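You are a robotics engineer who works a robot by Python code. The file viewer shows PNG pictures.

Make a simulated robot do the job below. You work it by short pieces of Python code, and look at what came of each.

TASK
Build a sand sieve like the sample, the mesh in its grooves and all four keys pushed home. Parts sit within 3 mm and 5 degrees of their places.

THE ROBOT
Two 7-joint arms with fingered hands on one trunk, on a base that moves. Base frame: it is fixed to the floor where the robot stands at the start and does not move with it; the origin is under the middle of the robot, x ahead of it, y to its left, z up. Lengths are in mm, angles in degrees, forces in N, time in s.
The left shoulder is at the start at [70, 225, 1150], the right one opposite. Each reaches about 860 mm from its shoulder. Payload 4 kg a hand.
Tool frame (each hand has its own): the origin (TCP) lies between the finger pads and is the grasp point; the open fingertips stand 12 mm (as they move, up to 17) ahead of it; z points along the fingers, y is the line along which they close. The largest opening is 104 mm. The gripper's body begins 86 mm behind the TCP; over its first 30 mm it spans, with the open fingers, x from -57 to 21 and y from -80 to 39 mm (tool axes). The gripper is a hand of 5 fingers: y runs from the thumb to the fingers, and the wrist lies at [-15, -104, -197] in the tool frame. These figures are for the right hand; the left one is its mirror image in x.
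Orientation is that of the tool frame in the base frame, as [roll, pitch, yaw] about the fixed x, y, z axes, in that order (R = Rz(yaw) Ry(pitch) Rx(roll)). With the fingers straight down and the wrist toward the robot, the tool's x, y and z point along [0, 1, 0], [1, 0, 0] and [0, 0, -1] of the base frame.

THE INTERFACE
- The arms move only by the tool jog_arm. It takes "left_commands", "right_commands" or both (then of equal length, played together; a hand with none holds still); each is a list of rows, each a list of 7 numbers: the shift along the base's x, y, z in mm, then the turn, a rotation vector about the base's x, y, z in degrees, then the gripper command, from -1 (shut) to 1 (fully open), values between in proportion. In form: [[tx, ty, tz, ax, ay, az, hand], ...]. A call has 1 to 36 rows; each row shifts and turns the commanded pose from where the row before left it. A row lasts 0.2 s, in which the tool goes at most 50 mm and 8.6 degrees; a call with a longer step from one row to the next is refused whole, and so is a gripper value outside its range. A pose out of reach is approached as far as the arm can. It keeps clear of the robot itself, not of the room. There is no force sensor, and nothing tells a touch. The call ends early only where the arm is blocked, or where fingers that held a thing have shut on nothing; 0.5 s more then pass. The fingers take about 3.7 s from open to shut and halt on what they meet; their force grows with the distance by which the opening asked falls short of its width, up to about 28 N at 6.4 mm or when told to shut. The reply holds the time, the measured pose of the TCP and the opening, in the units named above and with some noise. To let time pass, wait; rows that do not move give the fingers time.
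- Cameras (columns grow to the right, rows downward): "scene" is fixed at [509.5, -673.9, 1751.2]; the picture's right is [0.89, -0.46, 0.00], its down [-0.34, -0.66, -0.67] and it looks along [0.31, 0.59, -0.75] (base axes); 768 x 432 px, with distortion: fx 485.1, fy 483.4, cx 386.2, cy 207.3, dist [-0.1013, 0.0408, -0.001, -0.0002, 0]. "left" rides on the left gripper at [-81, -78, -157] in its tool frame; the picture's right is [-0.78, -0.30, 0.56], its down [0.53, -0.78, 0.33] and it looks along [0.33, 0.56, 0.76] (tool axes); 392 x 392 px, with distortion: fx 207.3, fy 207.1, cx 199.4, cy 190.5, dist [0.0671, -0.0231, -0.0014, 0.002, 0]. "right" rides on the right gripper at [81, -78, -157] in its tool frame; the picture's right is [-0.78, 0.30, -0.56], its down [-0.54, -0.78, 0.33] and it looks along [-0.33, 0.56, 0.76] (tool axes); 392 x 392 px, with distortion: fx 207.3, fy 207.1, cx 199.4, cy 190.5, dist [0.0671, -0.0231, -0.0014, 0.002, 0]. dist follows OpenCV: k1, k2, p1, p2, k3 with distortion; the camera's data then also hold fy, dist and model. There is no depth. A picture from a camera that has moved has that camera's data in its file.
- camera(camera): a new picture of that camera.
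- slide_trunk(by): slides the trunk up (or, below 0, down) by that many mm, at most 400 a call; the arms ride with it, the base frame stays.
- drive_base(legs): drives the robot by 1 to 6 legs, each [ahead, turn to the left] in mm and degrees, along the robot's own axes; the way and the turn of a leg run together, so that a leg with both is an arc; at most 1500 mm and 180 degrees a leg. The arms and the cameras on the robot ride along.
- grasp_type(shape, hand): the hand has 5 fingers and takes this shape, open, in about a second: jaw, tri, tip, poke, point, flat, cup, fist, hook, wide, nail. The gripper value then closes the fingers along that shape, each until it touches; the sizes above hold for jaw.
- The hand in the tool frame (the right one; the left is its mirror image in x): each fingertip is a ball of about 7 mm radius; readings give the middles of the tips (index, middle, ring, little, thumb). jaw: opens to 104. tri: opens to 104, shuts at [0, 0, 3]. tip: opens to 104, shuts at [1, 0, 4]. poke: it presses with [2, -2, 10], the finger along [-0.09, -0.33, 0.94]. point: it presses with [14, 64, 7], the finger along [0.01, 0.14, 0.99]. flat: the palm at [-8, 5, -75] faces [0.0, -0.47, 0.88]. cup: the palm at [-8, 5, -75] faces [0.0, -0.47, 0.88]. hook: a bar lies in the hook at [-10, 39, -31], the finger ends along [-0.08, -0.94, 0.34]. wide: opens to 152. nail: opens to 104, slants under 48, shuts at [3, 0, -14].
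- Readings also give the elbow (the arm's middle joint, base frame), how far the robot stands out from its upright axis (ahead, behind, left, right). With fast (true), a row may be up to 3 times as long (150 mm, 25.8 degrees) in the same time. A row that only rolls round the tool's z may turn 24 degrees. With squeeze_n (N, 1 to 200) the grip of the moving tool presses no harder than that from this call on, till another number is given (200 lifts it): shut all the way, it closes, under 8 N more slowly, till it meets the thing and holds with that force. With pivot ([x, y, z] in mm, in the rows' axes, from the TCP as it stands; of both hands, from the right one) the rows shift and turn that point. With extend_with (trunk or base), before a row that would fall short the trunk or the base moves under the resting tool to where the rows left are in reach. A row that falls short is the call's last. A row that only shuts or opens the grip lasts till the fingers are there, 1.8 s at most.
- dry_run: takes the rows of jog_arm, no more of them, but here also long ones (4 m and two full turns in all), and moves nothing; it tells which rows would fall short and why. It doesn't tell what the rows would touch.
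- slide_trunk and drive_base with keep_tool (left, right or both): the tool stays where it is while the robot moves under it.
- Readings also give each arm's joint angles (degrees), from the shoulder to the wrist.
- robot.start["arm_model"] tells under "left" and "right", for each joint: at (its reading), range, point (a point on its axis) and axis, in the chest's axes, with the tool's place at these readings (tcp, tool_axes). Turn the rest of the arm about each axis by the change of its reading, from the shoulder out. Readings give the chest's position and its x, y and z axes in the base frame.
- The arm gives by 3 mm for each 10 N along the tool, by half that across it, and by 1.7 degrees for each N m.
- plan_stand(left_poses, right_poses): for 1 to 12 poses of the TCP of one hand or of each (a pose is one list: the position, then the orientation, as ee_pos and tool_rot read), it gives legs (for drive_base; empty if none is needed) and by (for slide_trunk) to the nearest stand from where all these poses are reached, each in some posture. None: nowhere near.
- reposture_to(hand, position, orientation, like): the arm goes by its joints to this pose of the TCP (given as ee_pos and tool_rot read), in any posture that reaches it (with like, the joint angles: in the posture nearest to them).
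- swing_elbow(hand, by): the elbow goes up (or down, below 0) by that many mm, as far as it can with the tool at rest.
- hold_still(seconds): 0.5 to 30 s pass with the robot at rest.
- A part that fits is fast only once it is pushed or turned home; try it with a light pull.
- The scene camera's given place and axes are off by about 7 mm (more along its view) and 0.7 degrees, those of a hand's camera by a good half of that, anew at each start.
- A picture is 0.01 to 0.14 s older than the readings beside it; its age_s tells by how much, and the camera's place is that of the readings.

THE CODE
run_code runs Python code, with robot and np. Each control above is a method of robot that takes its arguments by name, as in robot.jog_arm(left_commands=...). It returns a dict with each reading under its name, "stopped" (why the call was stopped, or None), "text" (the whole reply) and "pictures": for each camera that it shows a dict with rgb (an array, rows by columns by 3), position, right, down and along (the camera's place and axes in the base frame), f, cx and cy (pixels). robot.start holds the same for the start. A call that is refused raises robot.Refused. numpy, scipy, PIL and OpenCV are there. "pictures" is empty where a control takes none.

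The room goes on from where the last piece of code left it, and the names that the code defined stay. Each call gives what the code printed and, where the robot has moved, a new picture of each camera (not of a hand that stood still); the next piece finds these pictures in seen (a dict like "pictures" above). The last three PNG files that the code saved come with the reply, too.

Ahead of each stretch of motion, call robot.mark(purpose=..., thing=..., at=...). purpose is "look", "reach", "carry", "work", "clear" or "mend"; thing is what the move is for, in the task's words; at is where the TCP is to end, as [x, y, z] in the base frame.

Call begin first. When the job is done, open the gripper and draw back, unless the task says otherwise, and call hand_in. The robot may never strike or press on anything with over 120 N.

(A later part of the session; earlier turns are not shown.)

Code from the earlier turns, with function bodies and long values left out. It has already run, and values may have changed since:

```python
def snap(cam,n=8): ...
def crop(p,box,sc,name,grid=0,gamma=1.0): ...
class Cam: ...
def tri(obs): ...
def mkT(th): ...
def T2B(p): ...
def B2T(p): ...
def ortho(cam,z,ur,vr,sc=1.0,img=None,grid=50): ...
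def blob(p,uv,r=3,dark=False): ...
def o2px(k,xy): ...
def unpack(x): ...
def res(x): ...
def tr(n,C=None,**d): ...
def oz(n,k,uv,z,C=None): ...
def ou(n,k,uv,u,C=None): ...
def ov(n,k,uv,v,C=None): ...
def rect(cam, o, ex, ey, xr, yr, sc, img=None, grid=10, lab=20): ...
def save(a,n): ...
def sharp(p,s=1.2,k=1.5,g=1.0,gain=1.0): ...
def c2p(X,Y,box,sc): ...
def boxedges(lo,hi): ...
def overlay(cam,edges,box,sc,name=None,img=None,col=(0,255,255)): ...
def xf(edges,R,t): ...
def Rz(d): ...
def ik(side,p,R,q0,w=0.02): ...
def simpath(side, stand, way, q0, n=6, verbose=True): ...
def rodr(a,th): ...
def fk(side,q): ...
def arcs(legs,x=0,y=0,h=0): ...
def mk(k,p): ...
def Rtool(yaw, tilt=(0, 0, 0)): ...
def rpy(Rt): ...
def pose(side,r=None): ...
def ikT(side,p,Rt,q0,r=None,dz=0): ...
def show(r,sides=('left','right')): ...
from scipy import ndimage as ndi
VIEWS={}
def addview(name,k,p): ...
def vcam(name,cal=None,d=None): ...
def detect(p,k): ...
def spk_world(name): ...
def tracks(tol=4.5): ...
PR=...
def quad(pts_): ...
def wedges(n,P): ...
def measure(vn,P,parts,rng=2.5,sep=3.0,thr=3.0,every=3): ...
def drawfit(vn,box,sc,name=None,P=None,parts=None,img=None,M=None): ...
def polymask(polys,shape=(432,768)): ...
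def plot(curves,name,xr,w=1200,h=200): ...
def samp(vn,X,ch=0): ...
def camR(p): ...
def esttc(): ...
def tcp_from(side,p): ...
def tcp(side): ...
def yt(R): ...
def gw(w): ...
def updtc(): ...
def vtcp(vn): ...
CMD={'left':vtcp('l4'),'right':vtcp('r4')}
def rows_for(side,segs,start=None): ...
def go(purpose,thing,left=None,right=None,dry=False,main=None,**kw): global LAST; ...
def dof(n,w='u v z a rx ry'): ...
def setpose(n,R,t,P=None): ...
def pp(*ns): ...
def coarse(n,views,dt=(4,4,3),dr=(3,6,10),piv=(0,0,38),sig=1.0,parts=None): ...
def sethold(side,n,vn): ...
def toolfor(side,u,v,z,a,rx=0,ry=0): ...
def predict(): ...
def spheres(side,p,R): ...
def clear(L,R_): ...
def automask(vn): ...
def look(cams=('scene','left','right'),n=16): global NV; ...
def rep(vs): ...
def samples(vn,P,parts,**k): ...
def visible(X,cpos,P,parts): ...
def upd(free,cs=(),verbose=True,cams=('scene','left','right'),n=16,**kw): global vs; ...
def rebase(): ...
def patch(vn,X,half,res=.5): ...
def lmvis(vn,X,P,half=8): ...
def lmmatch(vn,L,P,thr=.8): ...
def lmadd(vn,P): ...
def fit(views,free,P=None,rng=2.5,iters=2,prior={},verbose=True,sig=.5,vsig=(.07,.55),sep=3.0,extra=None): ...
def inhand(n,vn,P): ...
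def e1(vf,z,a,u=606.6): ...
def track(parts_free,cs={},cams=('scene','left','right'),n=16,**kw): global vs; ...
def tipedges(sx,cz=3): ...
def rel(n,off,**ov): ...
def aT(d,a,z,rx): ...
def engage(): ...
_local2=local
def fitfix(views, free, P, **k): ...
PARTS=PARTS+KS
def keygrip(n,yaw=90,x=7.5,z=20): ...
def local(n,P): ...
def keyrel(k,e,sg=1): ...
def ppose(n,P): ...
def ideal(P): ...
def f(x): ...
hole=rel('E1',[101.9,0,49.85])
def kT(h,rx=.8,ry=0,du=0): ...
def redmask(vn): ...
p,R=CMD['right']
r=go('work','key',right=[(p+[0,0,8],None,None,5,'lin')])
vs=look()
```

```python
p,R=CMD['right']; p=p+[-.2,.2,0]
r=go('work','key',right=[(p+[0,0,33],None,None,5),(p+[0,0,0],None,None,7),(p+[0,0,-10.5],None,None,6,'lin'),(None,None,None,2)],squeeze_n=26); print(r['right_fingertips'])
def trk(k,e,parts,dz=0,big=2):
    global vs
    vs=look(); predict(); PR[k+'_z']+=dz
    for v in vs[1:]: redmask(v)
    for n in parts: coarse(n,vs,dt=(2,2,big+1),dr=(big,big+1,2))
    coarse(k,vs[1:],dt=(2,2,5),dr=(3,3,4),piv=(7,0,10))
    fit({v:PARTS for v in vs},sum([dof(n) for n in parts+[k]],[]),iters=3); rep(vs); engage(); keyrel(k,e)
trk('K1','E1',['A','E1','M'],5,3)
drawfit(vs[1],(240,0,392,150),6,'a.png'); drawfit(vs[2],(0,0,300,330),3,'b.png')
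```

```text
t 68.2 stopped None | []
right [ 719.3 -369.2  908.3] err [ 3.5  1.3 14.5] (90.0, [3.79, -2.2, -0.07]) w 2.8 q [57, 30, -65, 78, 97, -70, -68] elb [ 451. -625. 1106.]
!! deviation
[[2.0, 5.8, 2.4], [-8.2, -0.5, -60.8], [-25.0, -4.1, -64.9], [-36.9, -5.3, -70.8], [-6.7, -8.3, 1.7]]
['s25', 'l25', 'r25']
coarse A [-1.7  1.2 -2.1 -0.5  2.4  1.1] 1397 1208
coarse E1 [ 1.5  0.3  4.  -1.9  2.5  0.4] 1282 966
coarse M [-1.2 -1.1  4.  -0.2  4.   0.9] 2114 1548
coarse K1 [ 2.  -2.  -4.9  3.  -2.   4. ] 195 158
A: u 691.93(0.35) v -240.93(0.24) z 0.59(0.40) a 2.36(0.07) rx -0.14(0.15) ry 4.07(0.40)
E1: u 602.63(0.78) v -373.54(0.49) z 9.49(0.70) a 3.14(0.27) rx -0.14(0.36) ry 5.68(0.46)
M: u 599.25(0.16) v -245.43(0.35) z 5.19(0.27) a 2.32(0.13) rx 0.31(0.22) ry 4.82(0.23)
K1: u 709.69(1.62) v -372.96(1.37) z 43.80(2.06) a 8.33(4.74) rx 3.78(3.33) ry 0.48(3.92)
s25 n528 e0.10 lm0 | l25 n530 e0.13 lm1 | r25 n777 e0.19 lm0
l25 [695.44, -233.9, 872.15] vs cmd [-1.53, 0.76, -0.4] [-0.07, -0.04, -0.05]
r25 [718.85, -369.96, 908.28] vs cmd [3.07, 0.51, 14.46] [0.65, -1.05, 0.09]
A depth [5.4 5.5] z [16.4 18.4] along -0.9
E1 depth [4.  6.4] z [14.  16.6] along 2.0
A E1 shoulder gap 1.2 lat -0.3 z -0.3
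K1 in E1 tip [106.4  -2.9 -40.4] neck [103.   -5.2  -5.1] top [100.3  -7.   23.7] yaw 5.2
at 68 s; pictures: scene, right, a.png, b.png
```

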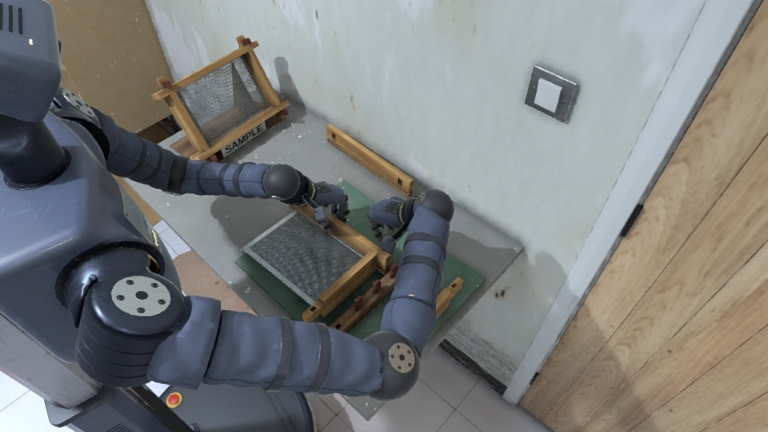

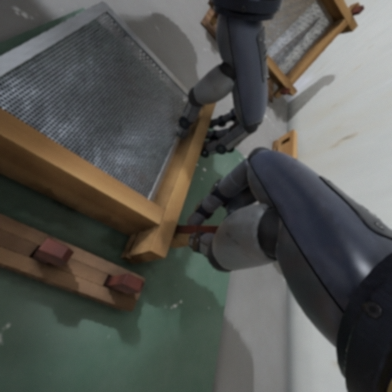

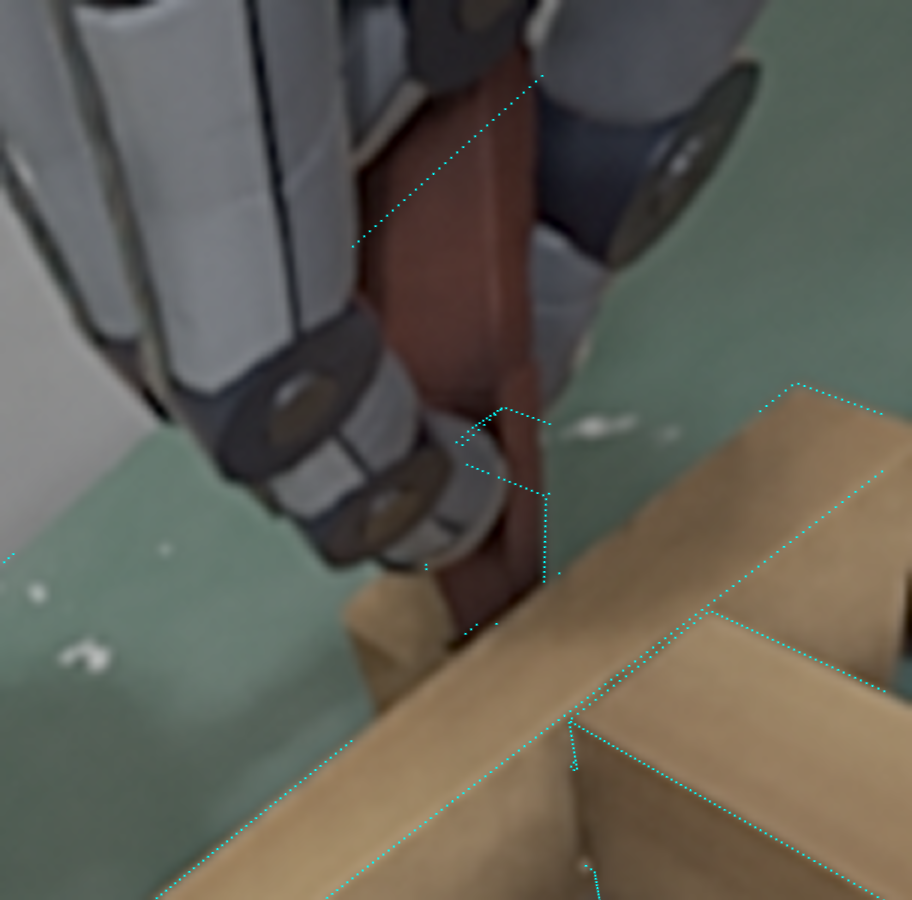

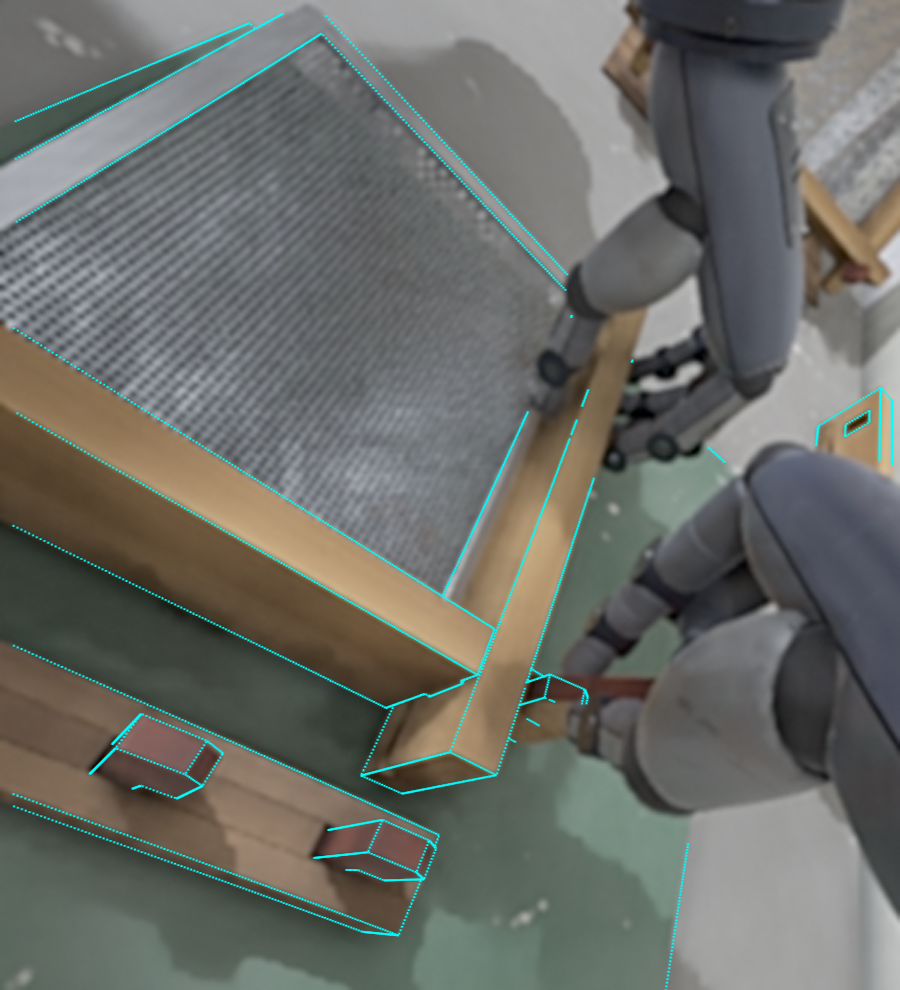

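```python
PR.update(K1_u=715,K1_v=-368,K1_z=84,K1_a=-25,K1_rx=0,K1_ry=10)
for i in range(2): coarse('K1',vs[1:],dt=(6,6,5),dr=(8,12,15),piv=(5,0,0))
fit({v:PARTS for v in vs[1:]},dof('K1'),iters=3); keyrel('K1','E1')
a=drawfit(vs[1],(270,0,370,130),7); b=drawfit(vs[2],(150,170,250,300),7); save(np.hstack([a,b]),'a.png')
crop(sharp(VIEWS[vs[2]]['p'],1.2,1.5,.6,1.3),(160,200,230,260),14,'b.png')
```

```text
coarse K1 [ 3.3  0.8 -2.   7.   8.   1.3] 394 343
coarse K1 [ 3.9  3.3 -3.6 -7.   8.7  5.2] 333 336
K1: u 721.42(2.77) v -364.90(0.89) z 78.97(4.11) a -21.44(4.22) rx -0.55(2.68) ry 27.50(3.93)
l25 n531 e0.16 lm1 | r25 n792 e0.20 lm0
K1 in E1 tip [98.4  2.8 -1.9] neck [111.6   2.3  31.1] top [122.4   1.9  58. ] yaw -24.6
at 68 s; pictures: a.png, b.png
```

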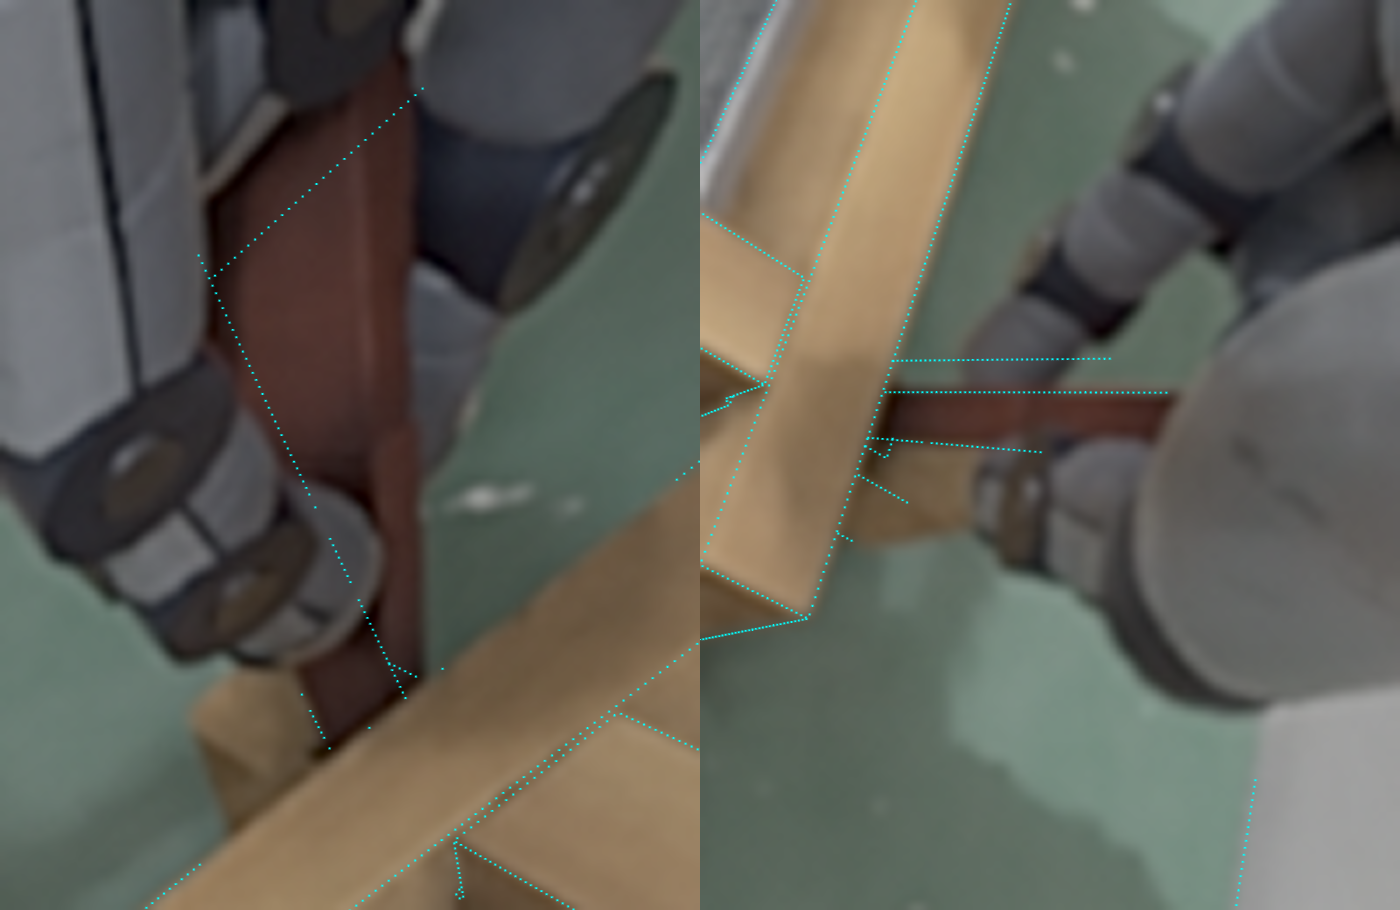

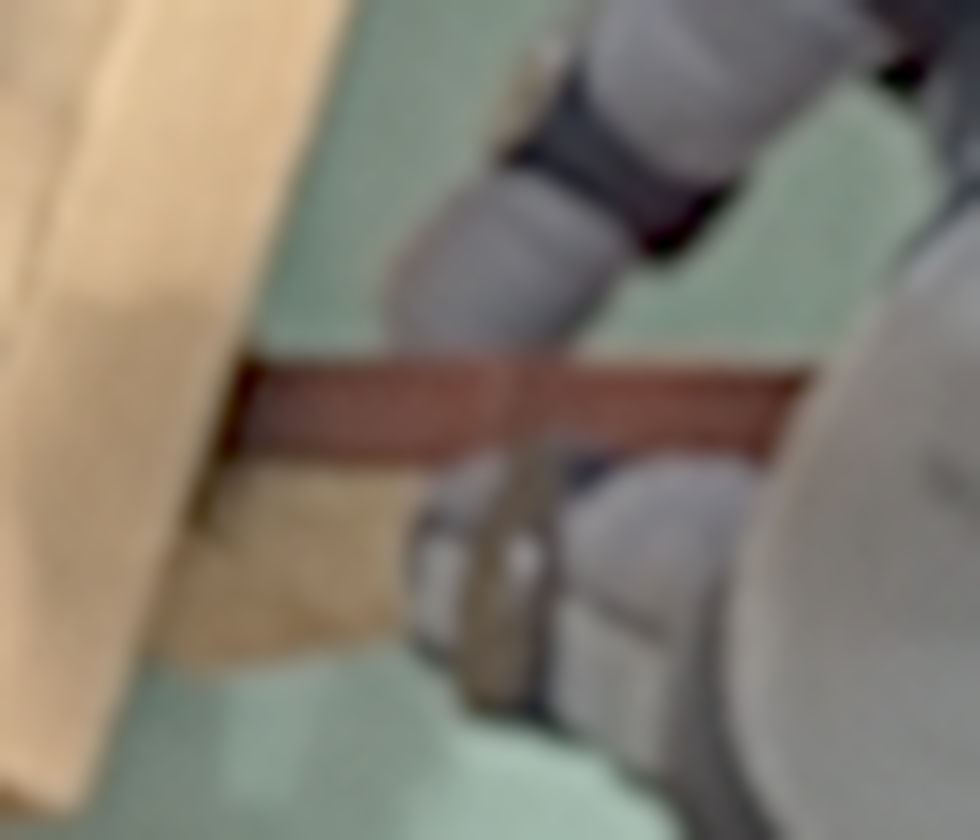

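```python
PR.update(K1_u=714,K1_v=-374,K1_z=80,K1_a=35,K1_rx=3,K1_ry=14)
coarse('K1',vs[1:],dt=(4,4,4),dr=(6,8,10),piv=(5,0,0))
fit({v:PARTS for v in vs[1:]},dof('K1'),iters=3); keyrel('K1','E1')
X,e=tri([(vcam(vs[1]),c2p(415,428,(270,0),7)),(vcam(vs[2]),c2p(492,452,(160,200),14))]); print('neck corner',B2T(X)-[0,0,PR['ZM']],e)
p,R=vtcp(vs[2]); Rk,tk=ppose('K1',PR); print('tips in key frame',(np.array(r['right_fingertips'])[[0,4]]@R.T+p-tk)@Rk)
a=drawfit(vs[1],(270,0,370,130),7); b=drawfit(vs[2],(150,170,250,300),7); save(np.hstack([a,b]),'a.png')
```

```text
coarse K1 [ 2.6 -0.   0.3  4.9 -4.1 -4.1] 357 301
K1: u 716.43(0.31) v -374.08(0.20) z 79.44(0.53) a 29.27(2.56) rx 9.07(1.00) ry 10.88(1.48)
l25 n578 e0.20 lm1 | r25 n781 e0.20 lm0
K1 in E1 tip [103.2  -0.7  -3.9] neck [106.1  -6.6  31. ] top [108.5 -11.3  59.5] yaw 26.1
neck corner [ 717.8 -376.5   81.6] [0.5 0.7]
tips in key frame [[ 5.5  8.1 -2.5]
 [ 6.  -8.   1.4]]
at 68 s; pictures: a.png
```

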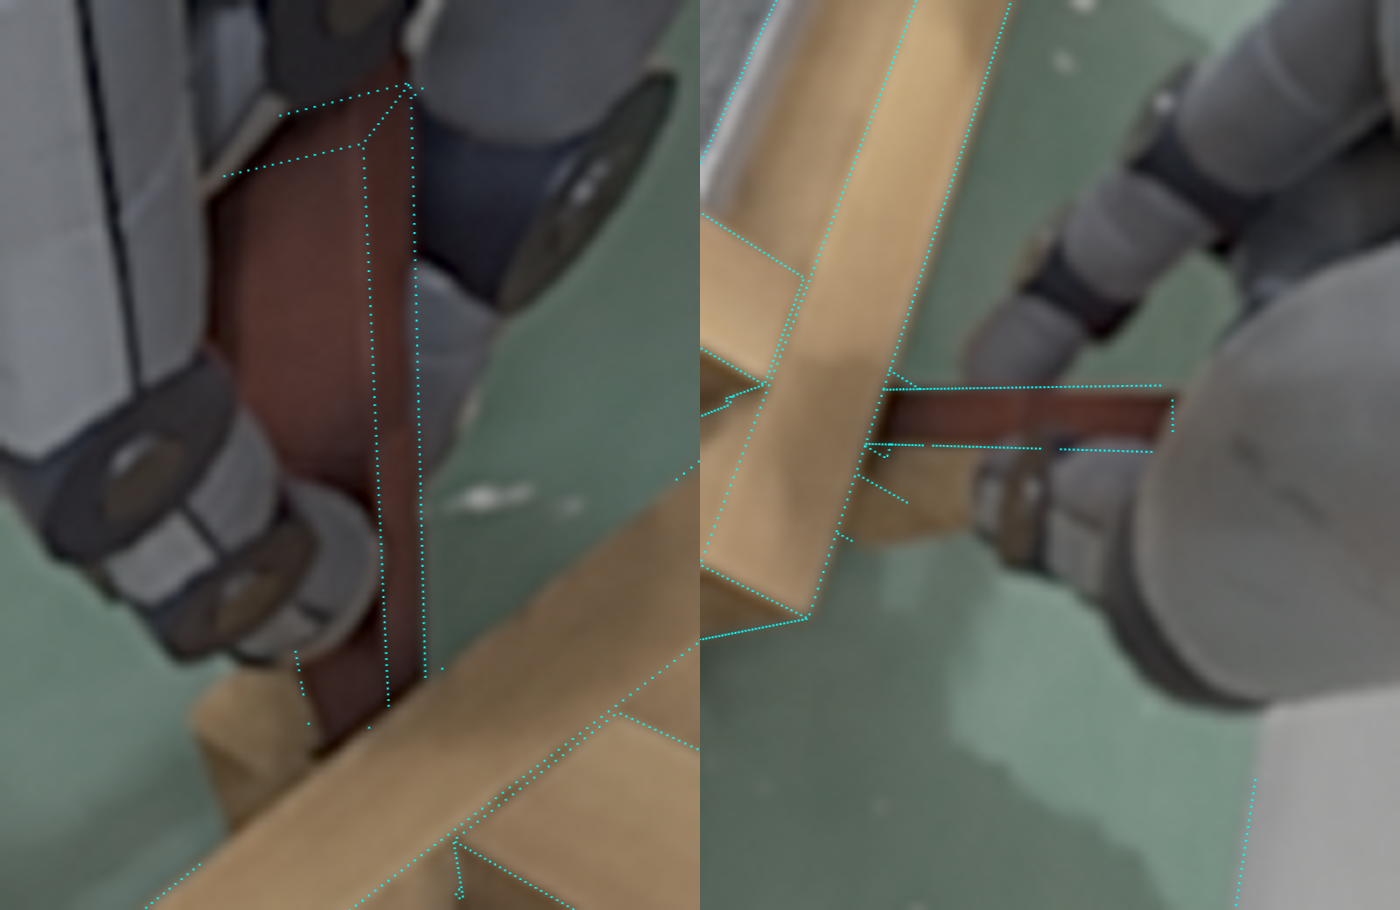

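```python
p,R=CMD['right']
r=go('mend','key',right=[(p+[1.5,0,11.5],None,None,5,'lin')]); print(r['right_fingertips'])
r=go('mend','key',right=[(p+[1.5,0,14.5],None,None,4,'lin')],squeeze_n=8); print(r['right_fingertips'])
vs=look()
for v in vs[1:]: redmask(v)
PR.update(A_u=694,A_z=2.5,A_rx=.5,A_ry=2,E1_z=5,E1_ry=2.5,E1_v=-372,E1_rx=1,M_z=2,M_ry=2,M_u=601,K1_a=12,K1_rx=5,K1_ry=6,K1_u=713,K1_v=-372)
for n in['A','E1','M']: coarse(n,vs,dt=(3,3,4),dr=(2,3,2))
coarse('K1',vs[1:],dt=(5,5,5),dr=(6,8,18),piv=(5,0,0))
fit({v:PARTS for v in vs},dof('A')+dof('E1')+dof('M')+dof('K1'),iters=3); rep(vs); engage(); keyrel('K1','E1')
a=drawfit(vs[1],(270,0,370,130),7); b=drawfit(vs[2],(150,170,250,300),7); save(np.hstack([a,b]),'a.png')
```

```text
t 69.4 stopped None | []
right [ 718.9 -369.1  910. ] err [1.7 1.4 4.7] (90.19, [3.45, -1.8, -0.05]) w 2.5 q [57, 30, -65, 78, 97, -70, -67] elb [ 453. -626. 1108.]
!! deviation
[[2.2, 4.6, 2.0], [-7.9, -0.3, -60.5], [-25.0, -4.1, -64.9], [-36.9, -5.3, -70.8], [-6.8, -9.2, 2.1]]
t 70.7 stopped None | []
right [ 718.5 -370.   909.7] err [1.2 0.5 1.4] (90.18, [3.31, -1.52, -0.04]) w 2.3 q [57, 30, -65, 78, 97, -70, -67] elb [ 449. -622. 1108.]
[[1.2, 6.0, 2.7], [-7.8, -2.2, -59.0], [-25.0, -4.1, -64.9], [-36.9, -5.3, -70.8], [-4.7, -10.2, 2.4]]
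['s26', 'l26', 'r26']
coarse A [ 0.6 -0.1 -0.3  0.2  0.2 -0.9] 1628 1317
coarse E1 [ 2.1 -0.2  0.2  0.6  0.4 -1.1] 1336 1176
coarse M [ 0.8  0.5  1.3  1.   0.7 -1.1] 2175 1683
coarse K1 [ 0.9 -1.4 -0.6  5.5  5.  15.5] 497 408
A: u 693.62(0.32) v -240.94(0.20) z 2.38(0.37) a 1.37(0.06) rx 0.62(0.14) ry 2.74(0.37)
E1: u 601.52(0.80) v -372.49(0.56) z 6.51(0.75) a 2.66(0.30) rx 1.25(0.41) ry 3.86(0.53)
M: u 601.02(0.16) v -243.94(0.31) z 3.87(0.26) a 1.30(0.12) rx 1.09(0.21) ry 2.87(0.24)
K1: u 714.68(0.34) v -374.30(0.24) z 78.88(0.40) a 24.17(2.76) rx 8.12(0.69) ry 13.94(1.06)
s26 n501 e0.10 lm0 | l26 n576 e0.18 lm2 | r26 n800 e0.20 lm0
l26 [696.51, -234.59, 873.53] vs cmd [-0.45, 0.07, 0.98] [-0.07, -0.06, -0.09]
r26 [717.85, -370.35, 910.41] vs cmd [0.57, 0.12, 2.09] [0.18, -0.36, 0.34]
A depth [5.3 5.6] z [16.4 18.4] along -1.1
E1 depth [2.7 6.7] z [14.  16.9] along 2.4
A E1 shoulder gap 1.8 lat -0.2 z -0.6
K1 in E1 tip [101.9  -0.7  -4.7] neck [107.9  -5.2  30. ] top [112.8  -8.8  58.3] yaw 21.5
at 71 s; pictures: scene, a.png
```

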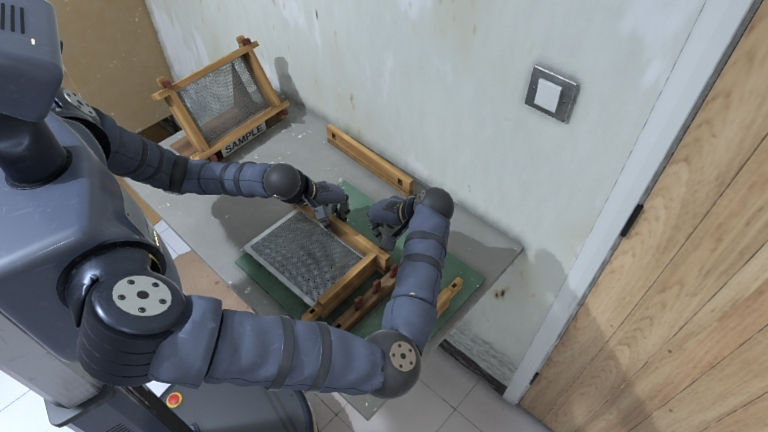

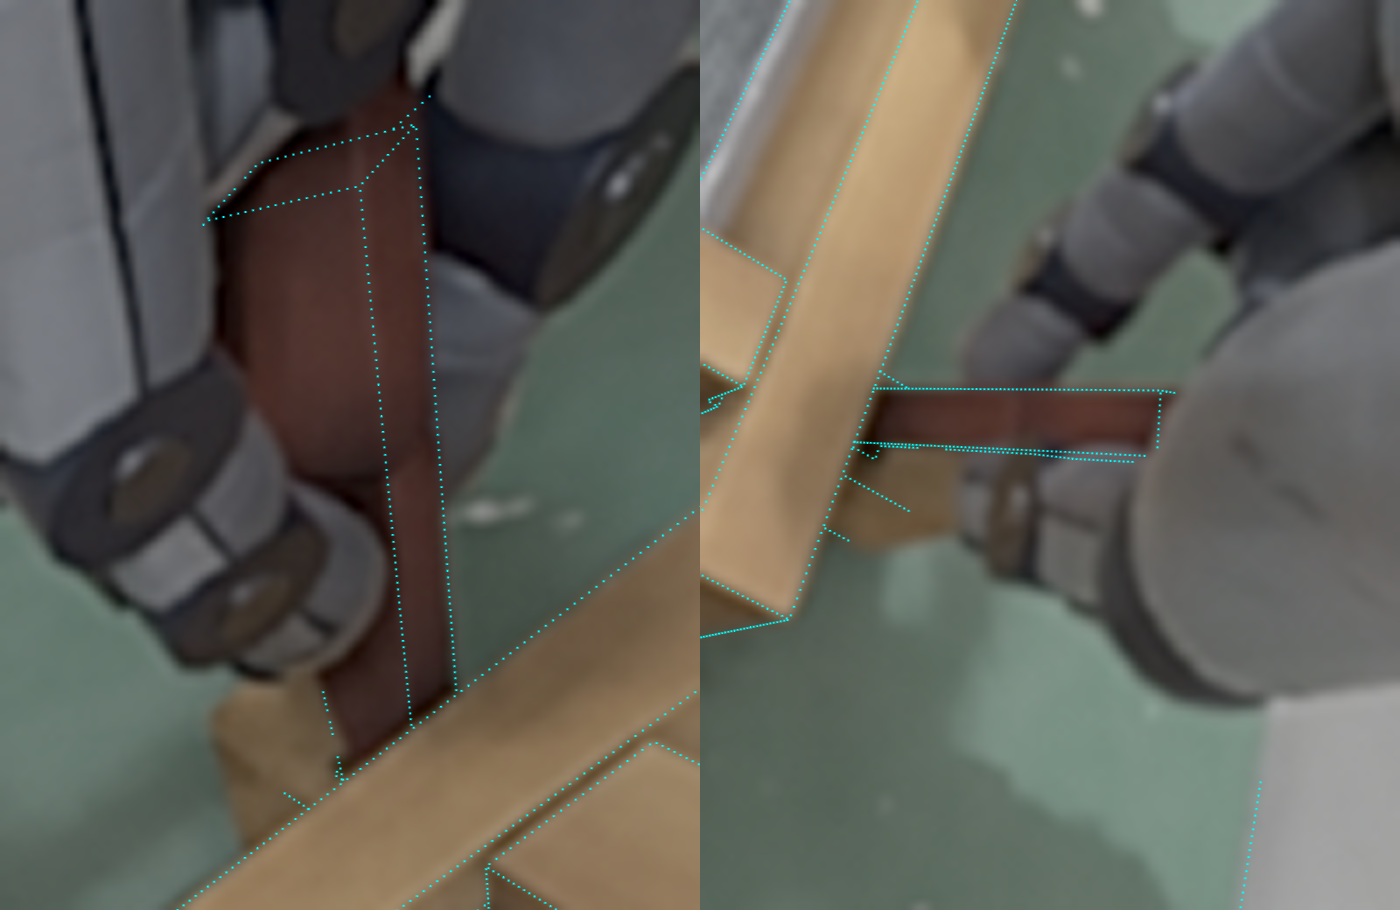

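```python
cm=CMD['right']; PR['K1_z']+=1; sethold('right','K1',vs[2]); sethold('left','A',vs[1])
tg=toolfor('right',707.8,-369.9,83,2,1.5,2); print(clear(CMD['left'],tg),tg[0],yt(tg[1]))
r=go('mend','key',right=[(*tg,None,10)]); print(r['right_fingertips'])
vs=look(); predict()
for v in vs[1:]: redmask(v)
PR.update(A_u=695,A_z=3,A_rx=.7,A_ry=1,E1_u=604,E1_z=3,E1_ry=1,E1_v=-371.5,E1_a=2,E1_rx=1.5,M_z=1,M_ry=.5,M_u=602.5)
for n in['A','E1','M']: coarse(n,vs,dt=(3,3,4),dr=(2,3,2))
coarse('K1',vs[1:],dt=(3,3,3),dr=(6,8,10),piv=(5,0,0))
fit({v:PARTS for v in vs},dof('A')+dof('E1')+dof('M')+dof('K1'),iters=3); rep(vs); engage(); keyrel('K1','E1')
a=drawfit(vs[1],(270,0,392,150),6); b=drawfit(vs[2],(130,160,250,310),6); save(np.hstack([a,b]),'a.png')
```

```text
(np.float64(34.9), (np.int64(19), np.int64(19))) [ 711.9 -366.9  913.6] (68.03, [-8.78, -10.49, 0.48])
t 73.2 stopped None | []
right [ 712.3 -365.3  913.8] err [0.5 1.5 0.2] (68.58, [-8.76, -10.94, 0.49]) w 3.5 q [56, 37, -71, 101, 65, -57, -27] elb [ 427. -652. 1116.]
[[1.0, 7.7, 2.6], [-7.8, -2.2, -59.0], [-25.0, -4.1, -64.9], [-36.9, -5.3, -70.8], [-5.9, -10.3, 3.0]]
['s27', 'l27', 'r27']
coarse A [ 0.1  0.   0.3 -0.4 -0.3 -0.2] 1504 1488
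coarse E1 [-0.3 -0.  -0.9  0.5 -0.4 -0.1] 1426 1407
coarse M [-0.4 -0.6 -0.9 -0.3 -0.1  0.1] 1837 1653
coarse K1 [ 0.2  0.2  1.9 -0.1 -1.  -1.2] 536 506
A: u 694.51(0.52) v -240.82(0.19) z 2.64(0.41) a 1.24(0.12) rx 0.07(0.20) ry 1.53(0.52)
E1: u 603.31(0.61) v -371.22(0.91) z 3.32(0.81) a 2.50(0.24) rx 1.91(0.79) ry 0.75(0.49)
M: u 601.96(0.35) v -244.05(0.56) z 0.48(0.64) a 1.24(0.25) rx 0.34(0.55) ry 0.32(0.36)
K1: u 708.07(0.62) v -369.17(0.33) z 84.50(0.68) a 0.31(0.87) rx -0.23(0.74) ry -1.32(1.10)
s27 n464 e0.10 lm0 | l27 n596 e0.14 lm1 | r27 n640 e0.21 lm6
l27 [696.59, -234.42, 873.46] vs cmd [-0.38, 0.24, 0.92] [-0.1, -0.04, -0.07]
r27 [711.19, -365.69, 913.89] vs cmd [-0.66, 1.2, 0.32] [-0.11, -0.42, 0.55]
A depth [5.1 5.1] z [17.3 18.3] along -1.3
E1 depth [3.7 7.4] z [16.3 17.4] along 1.4
A E1 shoulder gap 1.7 lat -0.2 z -0.5
K1 in E1 tip [105.   -1.1  -2.9] neck [103.8   0.3  32.6] top [102.8   1.4  61.6] yaw -2.2
at 73 s; pictures: scene, right, a.png
```

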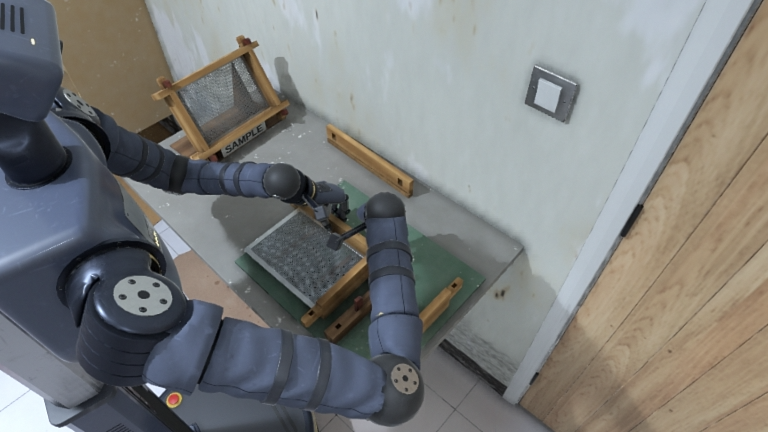

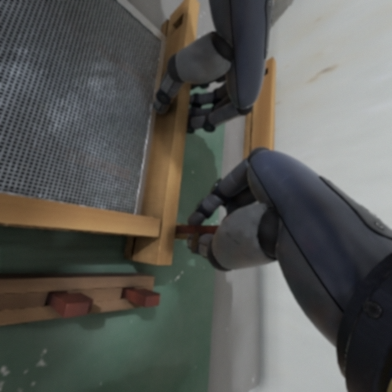

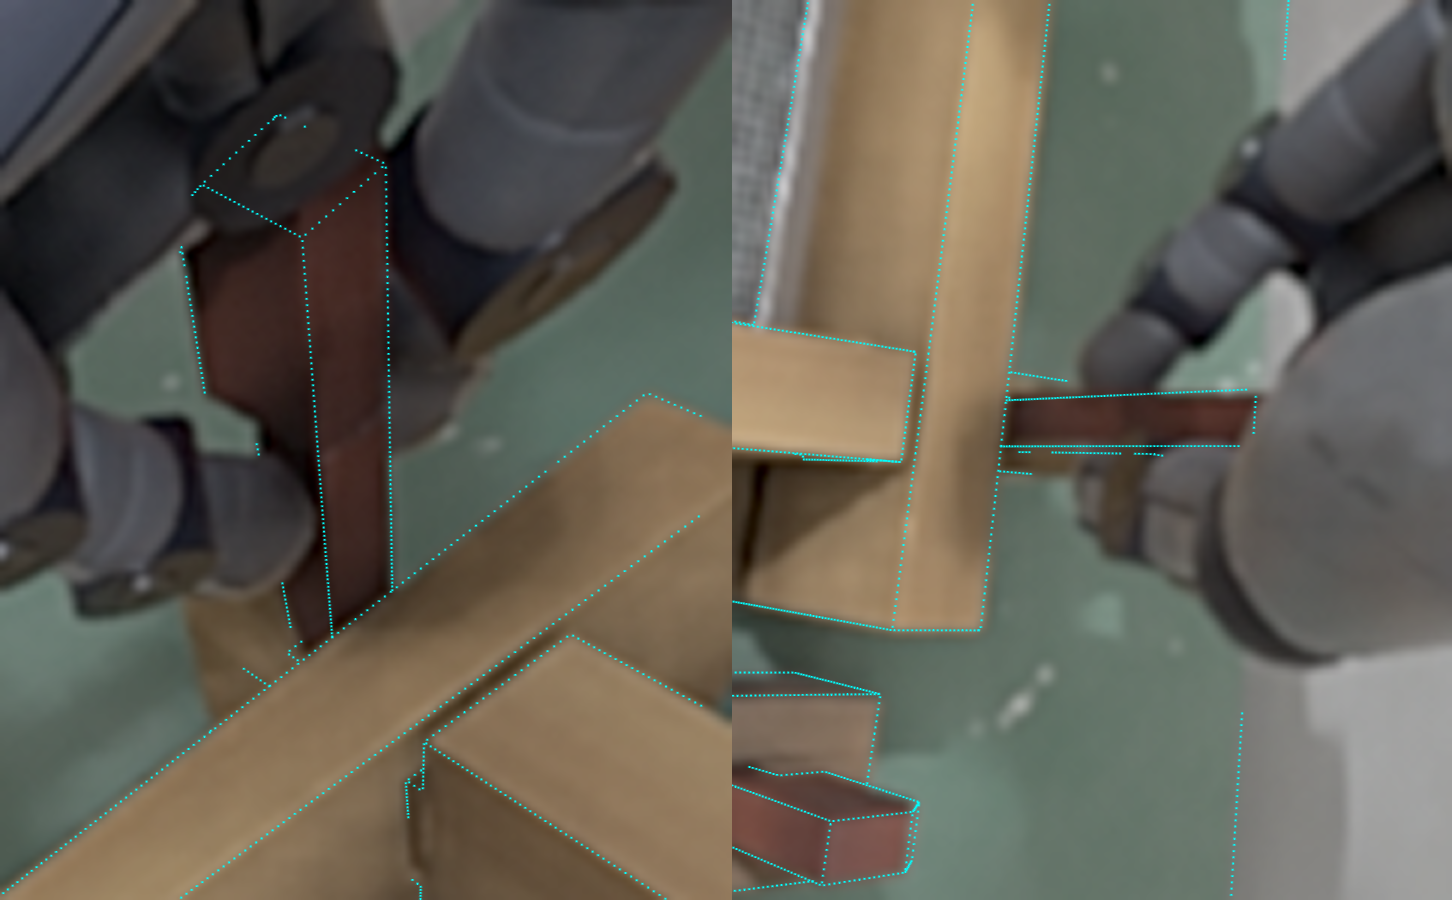

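```python
rebase(); p,R=CMD['right']
r=go('mend','key',right=[(*toolfor('right',707.2,-369.6,70,1.5,1,0),None,6,'lin')]); print(r['right_fingertips'])
trk('K1','E1',['A','E1','M'],0,2)
a=drawfit(vs[1],(270,0,392,150),6); b=drawfit(vs[2],(130,160,250,310),6); save(np.hstack([a,b]),'a.png')
```

```text
t 74.7 stopped None | []
right [ 712.7 -364.6  906.7] err [2.4 1.5 7.3] (69.59, [-7.16, -10.23, 0.33]) w 4.4 q [55, 36, -71, 99, 68, -56, -30] elb [ 423. -653. 1108.]
!! deviation
[[1.9, 6.5, 2.5], [-7.9, -1.4, -60.9], [-25.0, -4.1, -64.9], [-36.9, -5.3, -70.8], [-8.3, -9.2, 2.1]]
['s28', 'l28', 'r28']
coarse A [-0.7  1.4 -0.4 -0.1  1.4  0.5] 1379 1240
coarse E1 [2.  1.3 1.9 1.9 3.  0.5] 1446 1147
coarse M [0.6 0.3 3.  0.7 3.  0.5] 1667 1181
coarse K1 [ 2.   1.5 -2.1  1.  -0.8  2.9] 349 292
A: u 693.11(0.49) v -240.44(0.18) z 0.96(0.39) a 2.01(0.13) rx 0.29(0.18) ry 3.62(0.49)
E1: u 603.77(0.76) v -373.48(0.26) z 6.89(0.66) a 2.98(0.19) rx -0.29(0.21) ry 4.32(0.41)
M: u 600.02(0.37) v -244.32(0.54) z 5.08(0.62) a 1.88(0.25) rx 0.44(0.48) ry 4.43(0.33)
K1: u 710.81(0.77) v -368.61(0.50) z 63.76(0.77) a 6.10(1.39) rx 5.59(1.41) ry 0.07(2.11)
s28 n504 e0.10 lm0 | l28 n526 e0.11 lm1 | r28 n746 e0.21 lm5
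l28 [696.28, -233.79, 872.2] vs cmd [-0.31, 0.64, -1.27] [0.07, 0.04, 0.07]
r28 [712.14, -365.49, 907.51] vs cmd [1.86, 0.6, 8.13] [0.17, -0.45, -0.24]
A depth [4.8 5.4] z [17.1 17.9] along -0.9
E1 depth [2.6 5.8] z [17.6 17.3] along 0.8
A E1 shoulder gap 0.8 lat 0.0 z -0.2
K1 in E1 tip [105.4   2.7 -20.3] neck [102.6  -0.8  14.9] top [100.3  -3.6  43.7] yaw 3.1
at 75 s; pictures: scene, right, a.png
```

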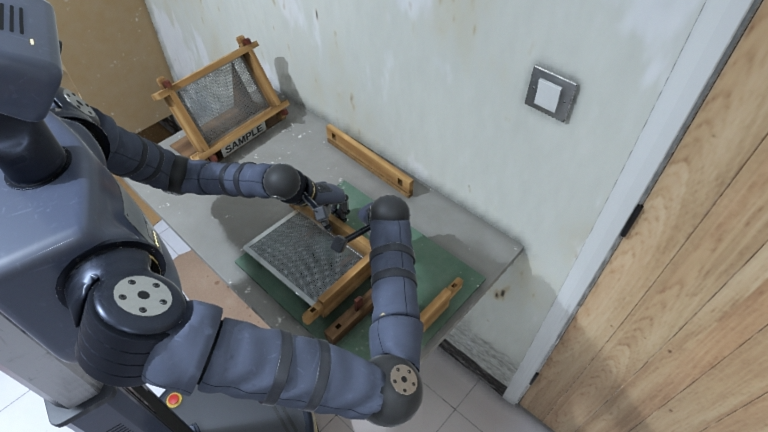

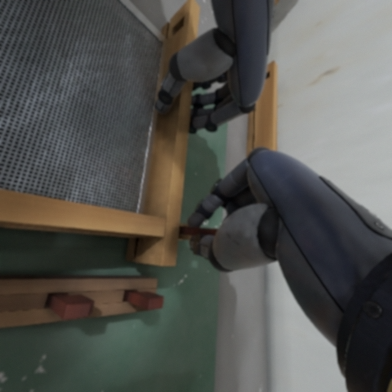

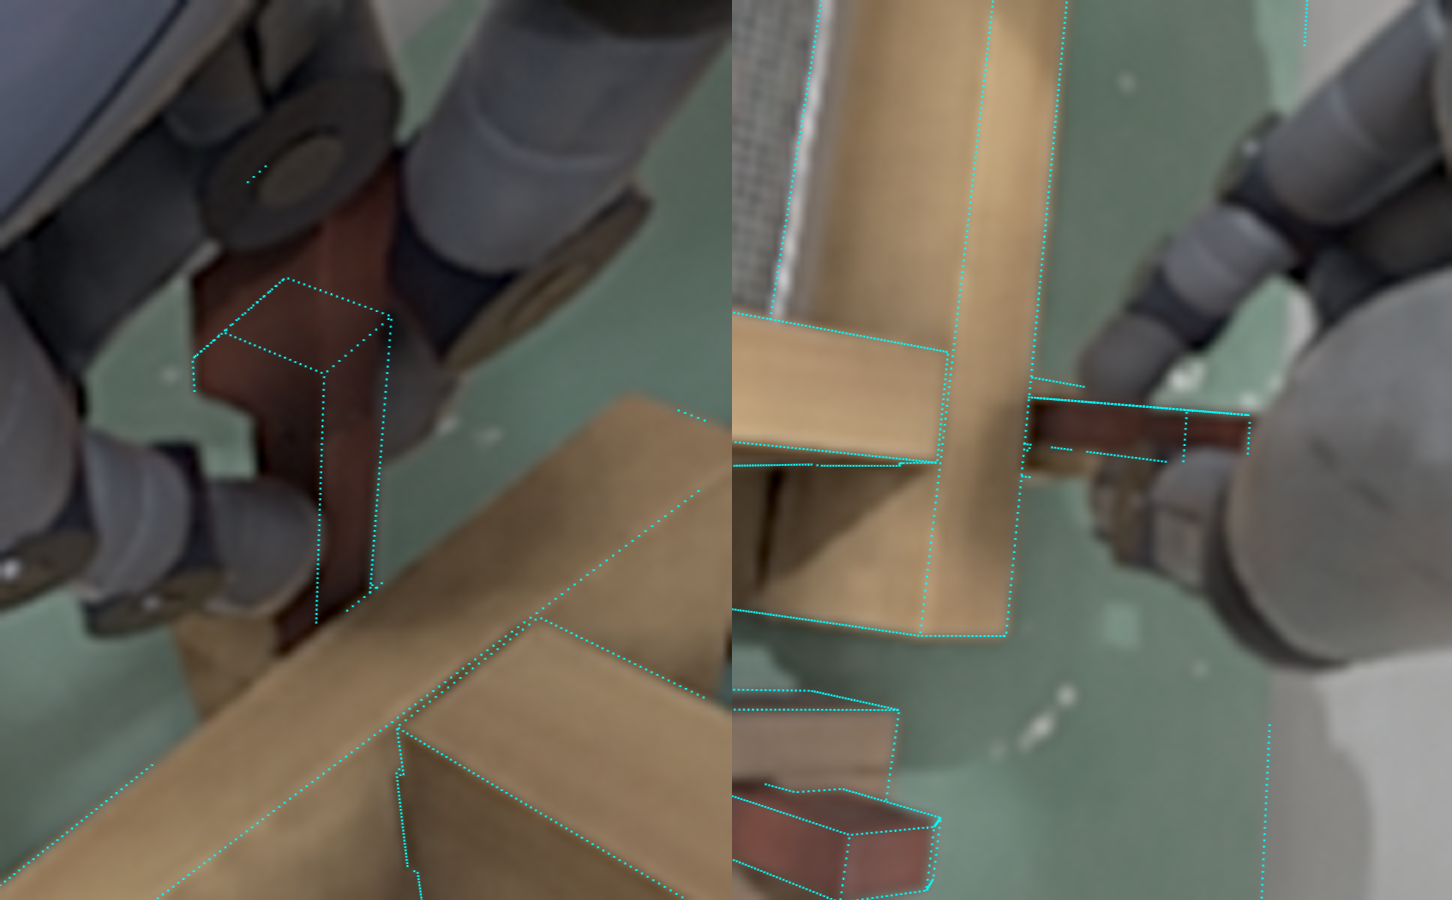

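```python
PR.update(K1_u=713,K1_v=-372,K1_z=82,K1_a=14,K1_rx=5,K1_ry=5)
coarse('K1',vs[1:],dt=(3,3,3),dr=(5,6,10),piv=(5,0,0))
fit({v:PARTS for v in vs[1:]},dof('K1'),iters=3); keyrel('K1','E1')
p,R=vtcp(vs[2]); Rk,tk=ppose('K1',PR); print('tips in key frame',(np.array(r['right_fingertips'])[[0,4]]@R.T+p-tk)@Rk)
a=drawfit(vs[1],(285,20,355,125),10); b=drawfit(vs[2],(160,190,230,295),10); save(np.hstack([a,b]),'a.png')
P21=dict(PR); P21.update(K1_u=710.92,K1_v=-369.47,K1_z=96.56,K1_a=3.23,K1_rx=-1.23,K1_ry=-.74); Rk,tk=ppose('K1',P21)
iml=sharp(VIEWS['l21']['p'],1.2,1.5,.6,1.3); imr=sharp(VIEWS['r21']['p'],1.2,1.5,.6,1.3)
save(np.hstack([rect(vcam('l21'),tk+Rk@[0,3.7,0],Rk[:,0],Rk[:,2],(-12,22),(-50,10),10,img=iml,grid=5,lab=10),rect(vcam('l21'),tk,Rk[:,1],Rk[:,2],(-12,22),(-50,10),10,img=iml,grid=5,lab=10),rect(vcam('r21'),tk+Rk@[0,-3.7,0],Rk[:,0],Rk[:,2],(-12,22),(-50,10),10,img=imr,grid=5,lab=10)]),'b.png')
```

```text
coarse K1 [-1.6  0.8  0.9  0.2 -3.4 -9.2] 379 309
K1: u 710.62(0.74) v -370.53(0.52) z 84.01(0.65) a 6.61(1.48) rx 6.17(2.22) ry 0.32(2.80)
l28 n544 e0.10 lm1 | r28 n740 e0.20 lm5
K1 in E1 tip [103.4   1.2  -0.1] neck [100.7  -2.7  35.1] top [98.6 -5.8 63.9] yaw 3.6
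tips in key frame [[ 3.7 10.2 -8.7]
 [ 5.5 -7.7 -3.3]]
at 75 s; pictures: a.png, b.png
```

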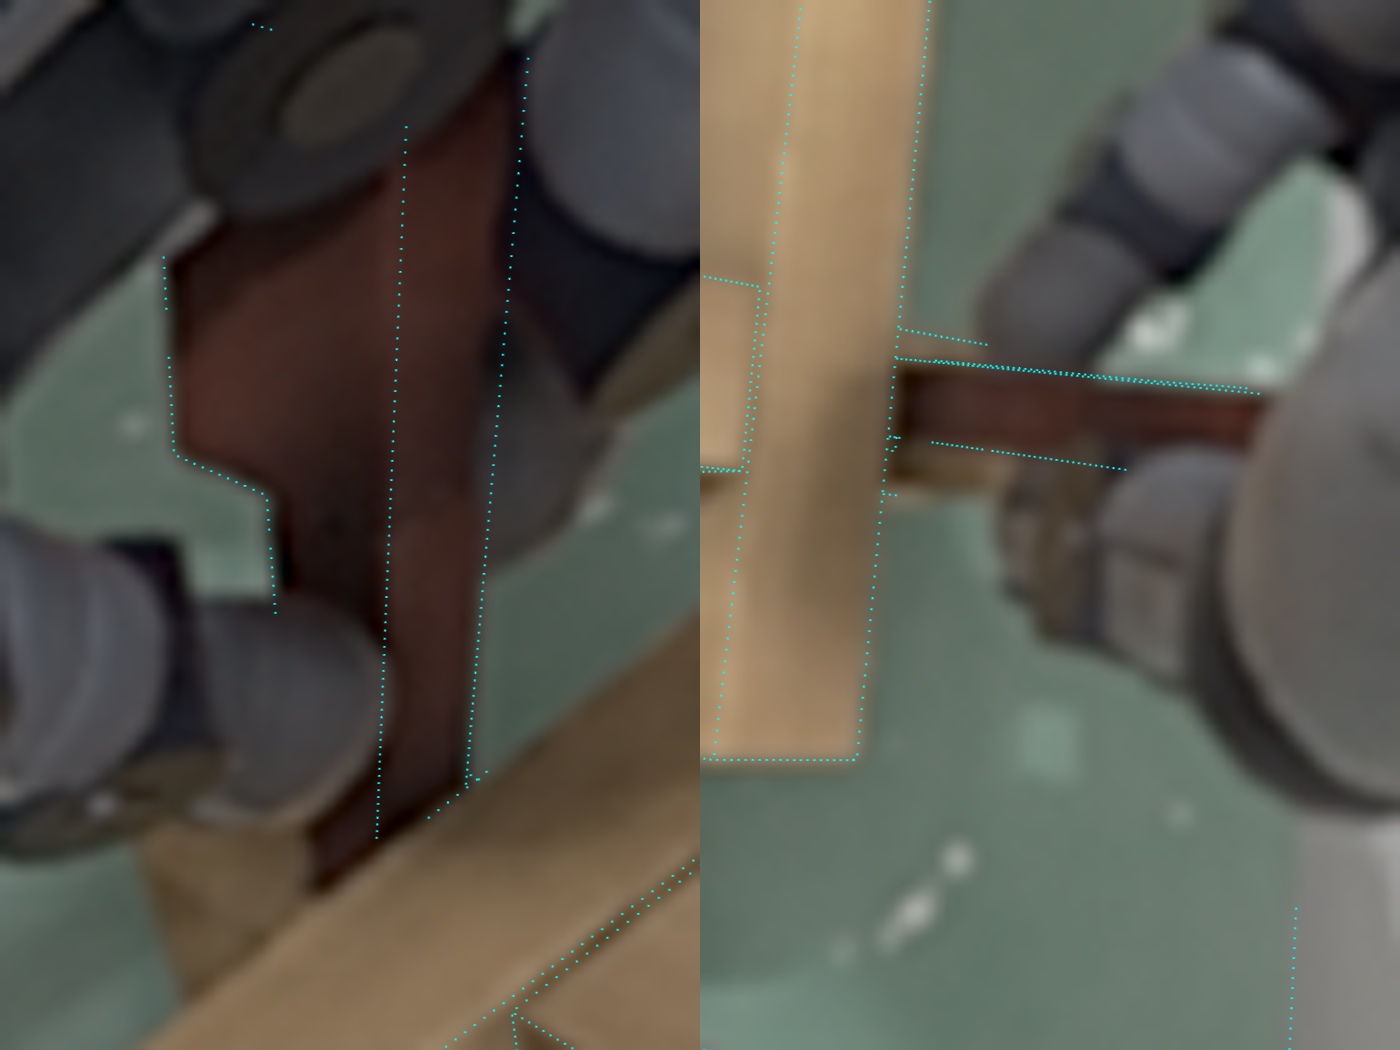

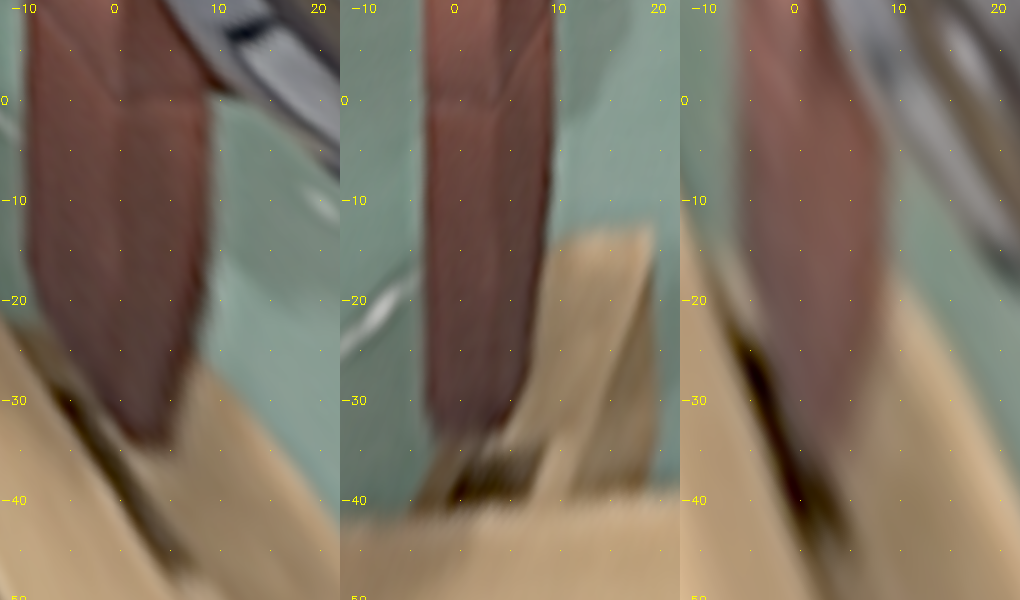

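```python
def local(n,P):
    if n[0]=='K':
        w,h,t,c,s,L=P['kW'],P['kH'],P['kT']/2,P['kC'],P['kS'],P['kL']
        poly=[(1.8,-L),(0,-L+7),(0,h),(w-c,h),(w,h-P['kC2']),(w,0),(s,0),(9,-18),(5.5,-L)]
        e=[]
        for y in(-t,t): e+=[(np.array([poly[i][0],y,poly[i][1]]),np.array([poly[i+1][0],y,poly[i+1][1]])) for i in range(8)]
        e+=[(np.array([x,-t,z]),np.array([x,t,z])) for x,z in [poly[0]]+poly[2:7]]
        return e,[([0,-t,0],[w,t,h-P['kC2']]),([0,-t,0],[w-c,t,h]),([0,-t,0],[w-c/2,t,h-P['kC2']/2]),([0,-t,-18],[9,t,0]),([0,-t,-L+7],[7,t,0]),([1.8,-t,-L],[5.5,t,0])]
    return _local2(n,P)
PR.update(kL=34.7,kT=7.15,kS=9.6)
p,R=CMD['right']
r=go('mend','key',right=[([p[0]+.5,p[1]-.3,908.3],None,None,5,'lin')]); print(r['right_fingertips'])
def trk2(k,e,parts,big=2,kd=(3,3,3),kr=(5,6,10)):
    global vs
    vs=look()
    for v in vs[1:]: redmask(v)
    for n in parts: coarse(n,vs,dt=(3,3,big+1),dr=(big,big+1,2))
    coarse(k,vs[1:],dt=kd,dr=kr,piv=(5,0,0))
    fit({v:PARTS for v in vs},sum([dof(n) for n in parts+[k]],[]),iters=3); rep(vs); engage(); keyrel(k,e)
PR.update(A_u=694,A_z=2.3,A_ry=2,E1_z=4,E1_ry=1.5,E1_v=-372,E1_rx=1,M_z=1.5,M_ry=1.3,M_u=601.5,K1_z=85,K1_u=709.5,K1_rx=4)
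trk2('K1','E1',['A','E1','M'])
a=drawfit(vs[1],(285,20,355,125),10); b=drawfit(vs[2],(160,190,230,295),10); save(np.hstack([a,b]),'a.png')
```

```text
t 76.0 stopped None | []
right [ 712.2 -366.1  909.3] err [1.4 0.3 1. ] (69.64, [-7.37, -9.78, 0.36]) w 3.1 q [56, 36, -70, 99, 68, -57, -30] elb [ 426. -649. 1108.]
[[1.9, 6.5, 2.5], [-8.2, -2.2, -60.6], [-25.0, -4.1, -64.9], [-36.9, -5.3, -70.8], [-7.3, -9.6, 2.8]]
['s29', 'l29', 'r29']
coarse A [ 0.5 -1.4  0.1  0.3  0.4 -0.7] 1480 1188
coarse E1 [ 0.6 -0.6 -1.5  2.   1.2 -0.5] 1448 1079
coarse M [ 0.7 -1.2  0.4  1.3  0.9 -0.3] 1863 1628
coarse K1 [ 1.1 -1.4 -1.3 -0.6  0.5 -3.5] 361 325
A: u 694.21(0.45) v -240.62(0.18) z 2.50(0.38) a 1.48(0.12) rx 0.81(0.17) ry 2.27(0.42)
E1: u 603.49(0.95) v -373.07(0.28) z 4.01(0.69) a 2.77(0.20) rx 0.47(0.23) ry 2.29(0.48)
M: u 601.25(0.36) v -243.69(0.56) z 2.73(0.64) a 1.35(0.25) rx 0.90(0.53) ry 1.96(0.36)
K1: u 709.58(0.51) v -370.94(0.23) z 85.24(0.69) a 3.51(1.14) rx 5.20(0.72) ry 2.07(1.39)
s29 n484 e0.10 lm0 | l29 n575 e0.14 lm1 | r29 n727 e0.20 lm4
l29 [696.59, -234.44, 873.47] vs cmd [0.0, -0.01, 0.01] [0.05, -0.01, -0.02]
r29 [711.44, -366.03, 909.74] vs cmd [0.66, 0.36, 1.44] [0.07, -0.03, -0.19]
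A depth [4.7 5.3] z [17.4 17.8] along -0.9
E1 depth [1.8 6. ] z [16.6 17.6] along 0.9
A E1 shoulder gap 1.3 lat -0.1 z -0.4
K1 in E1 tip [103.1   0.7   1. ] neck [102.8  -2.2  35.5] top [102.6  -4.5  64.4] yaw 0.7
at 76 s; pictures: scene, a.png
```

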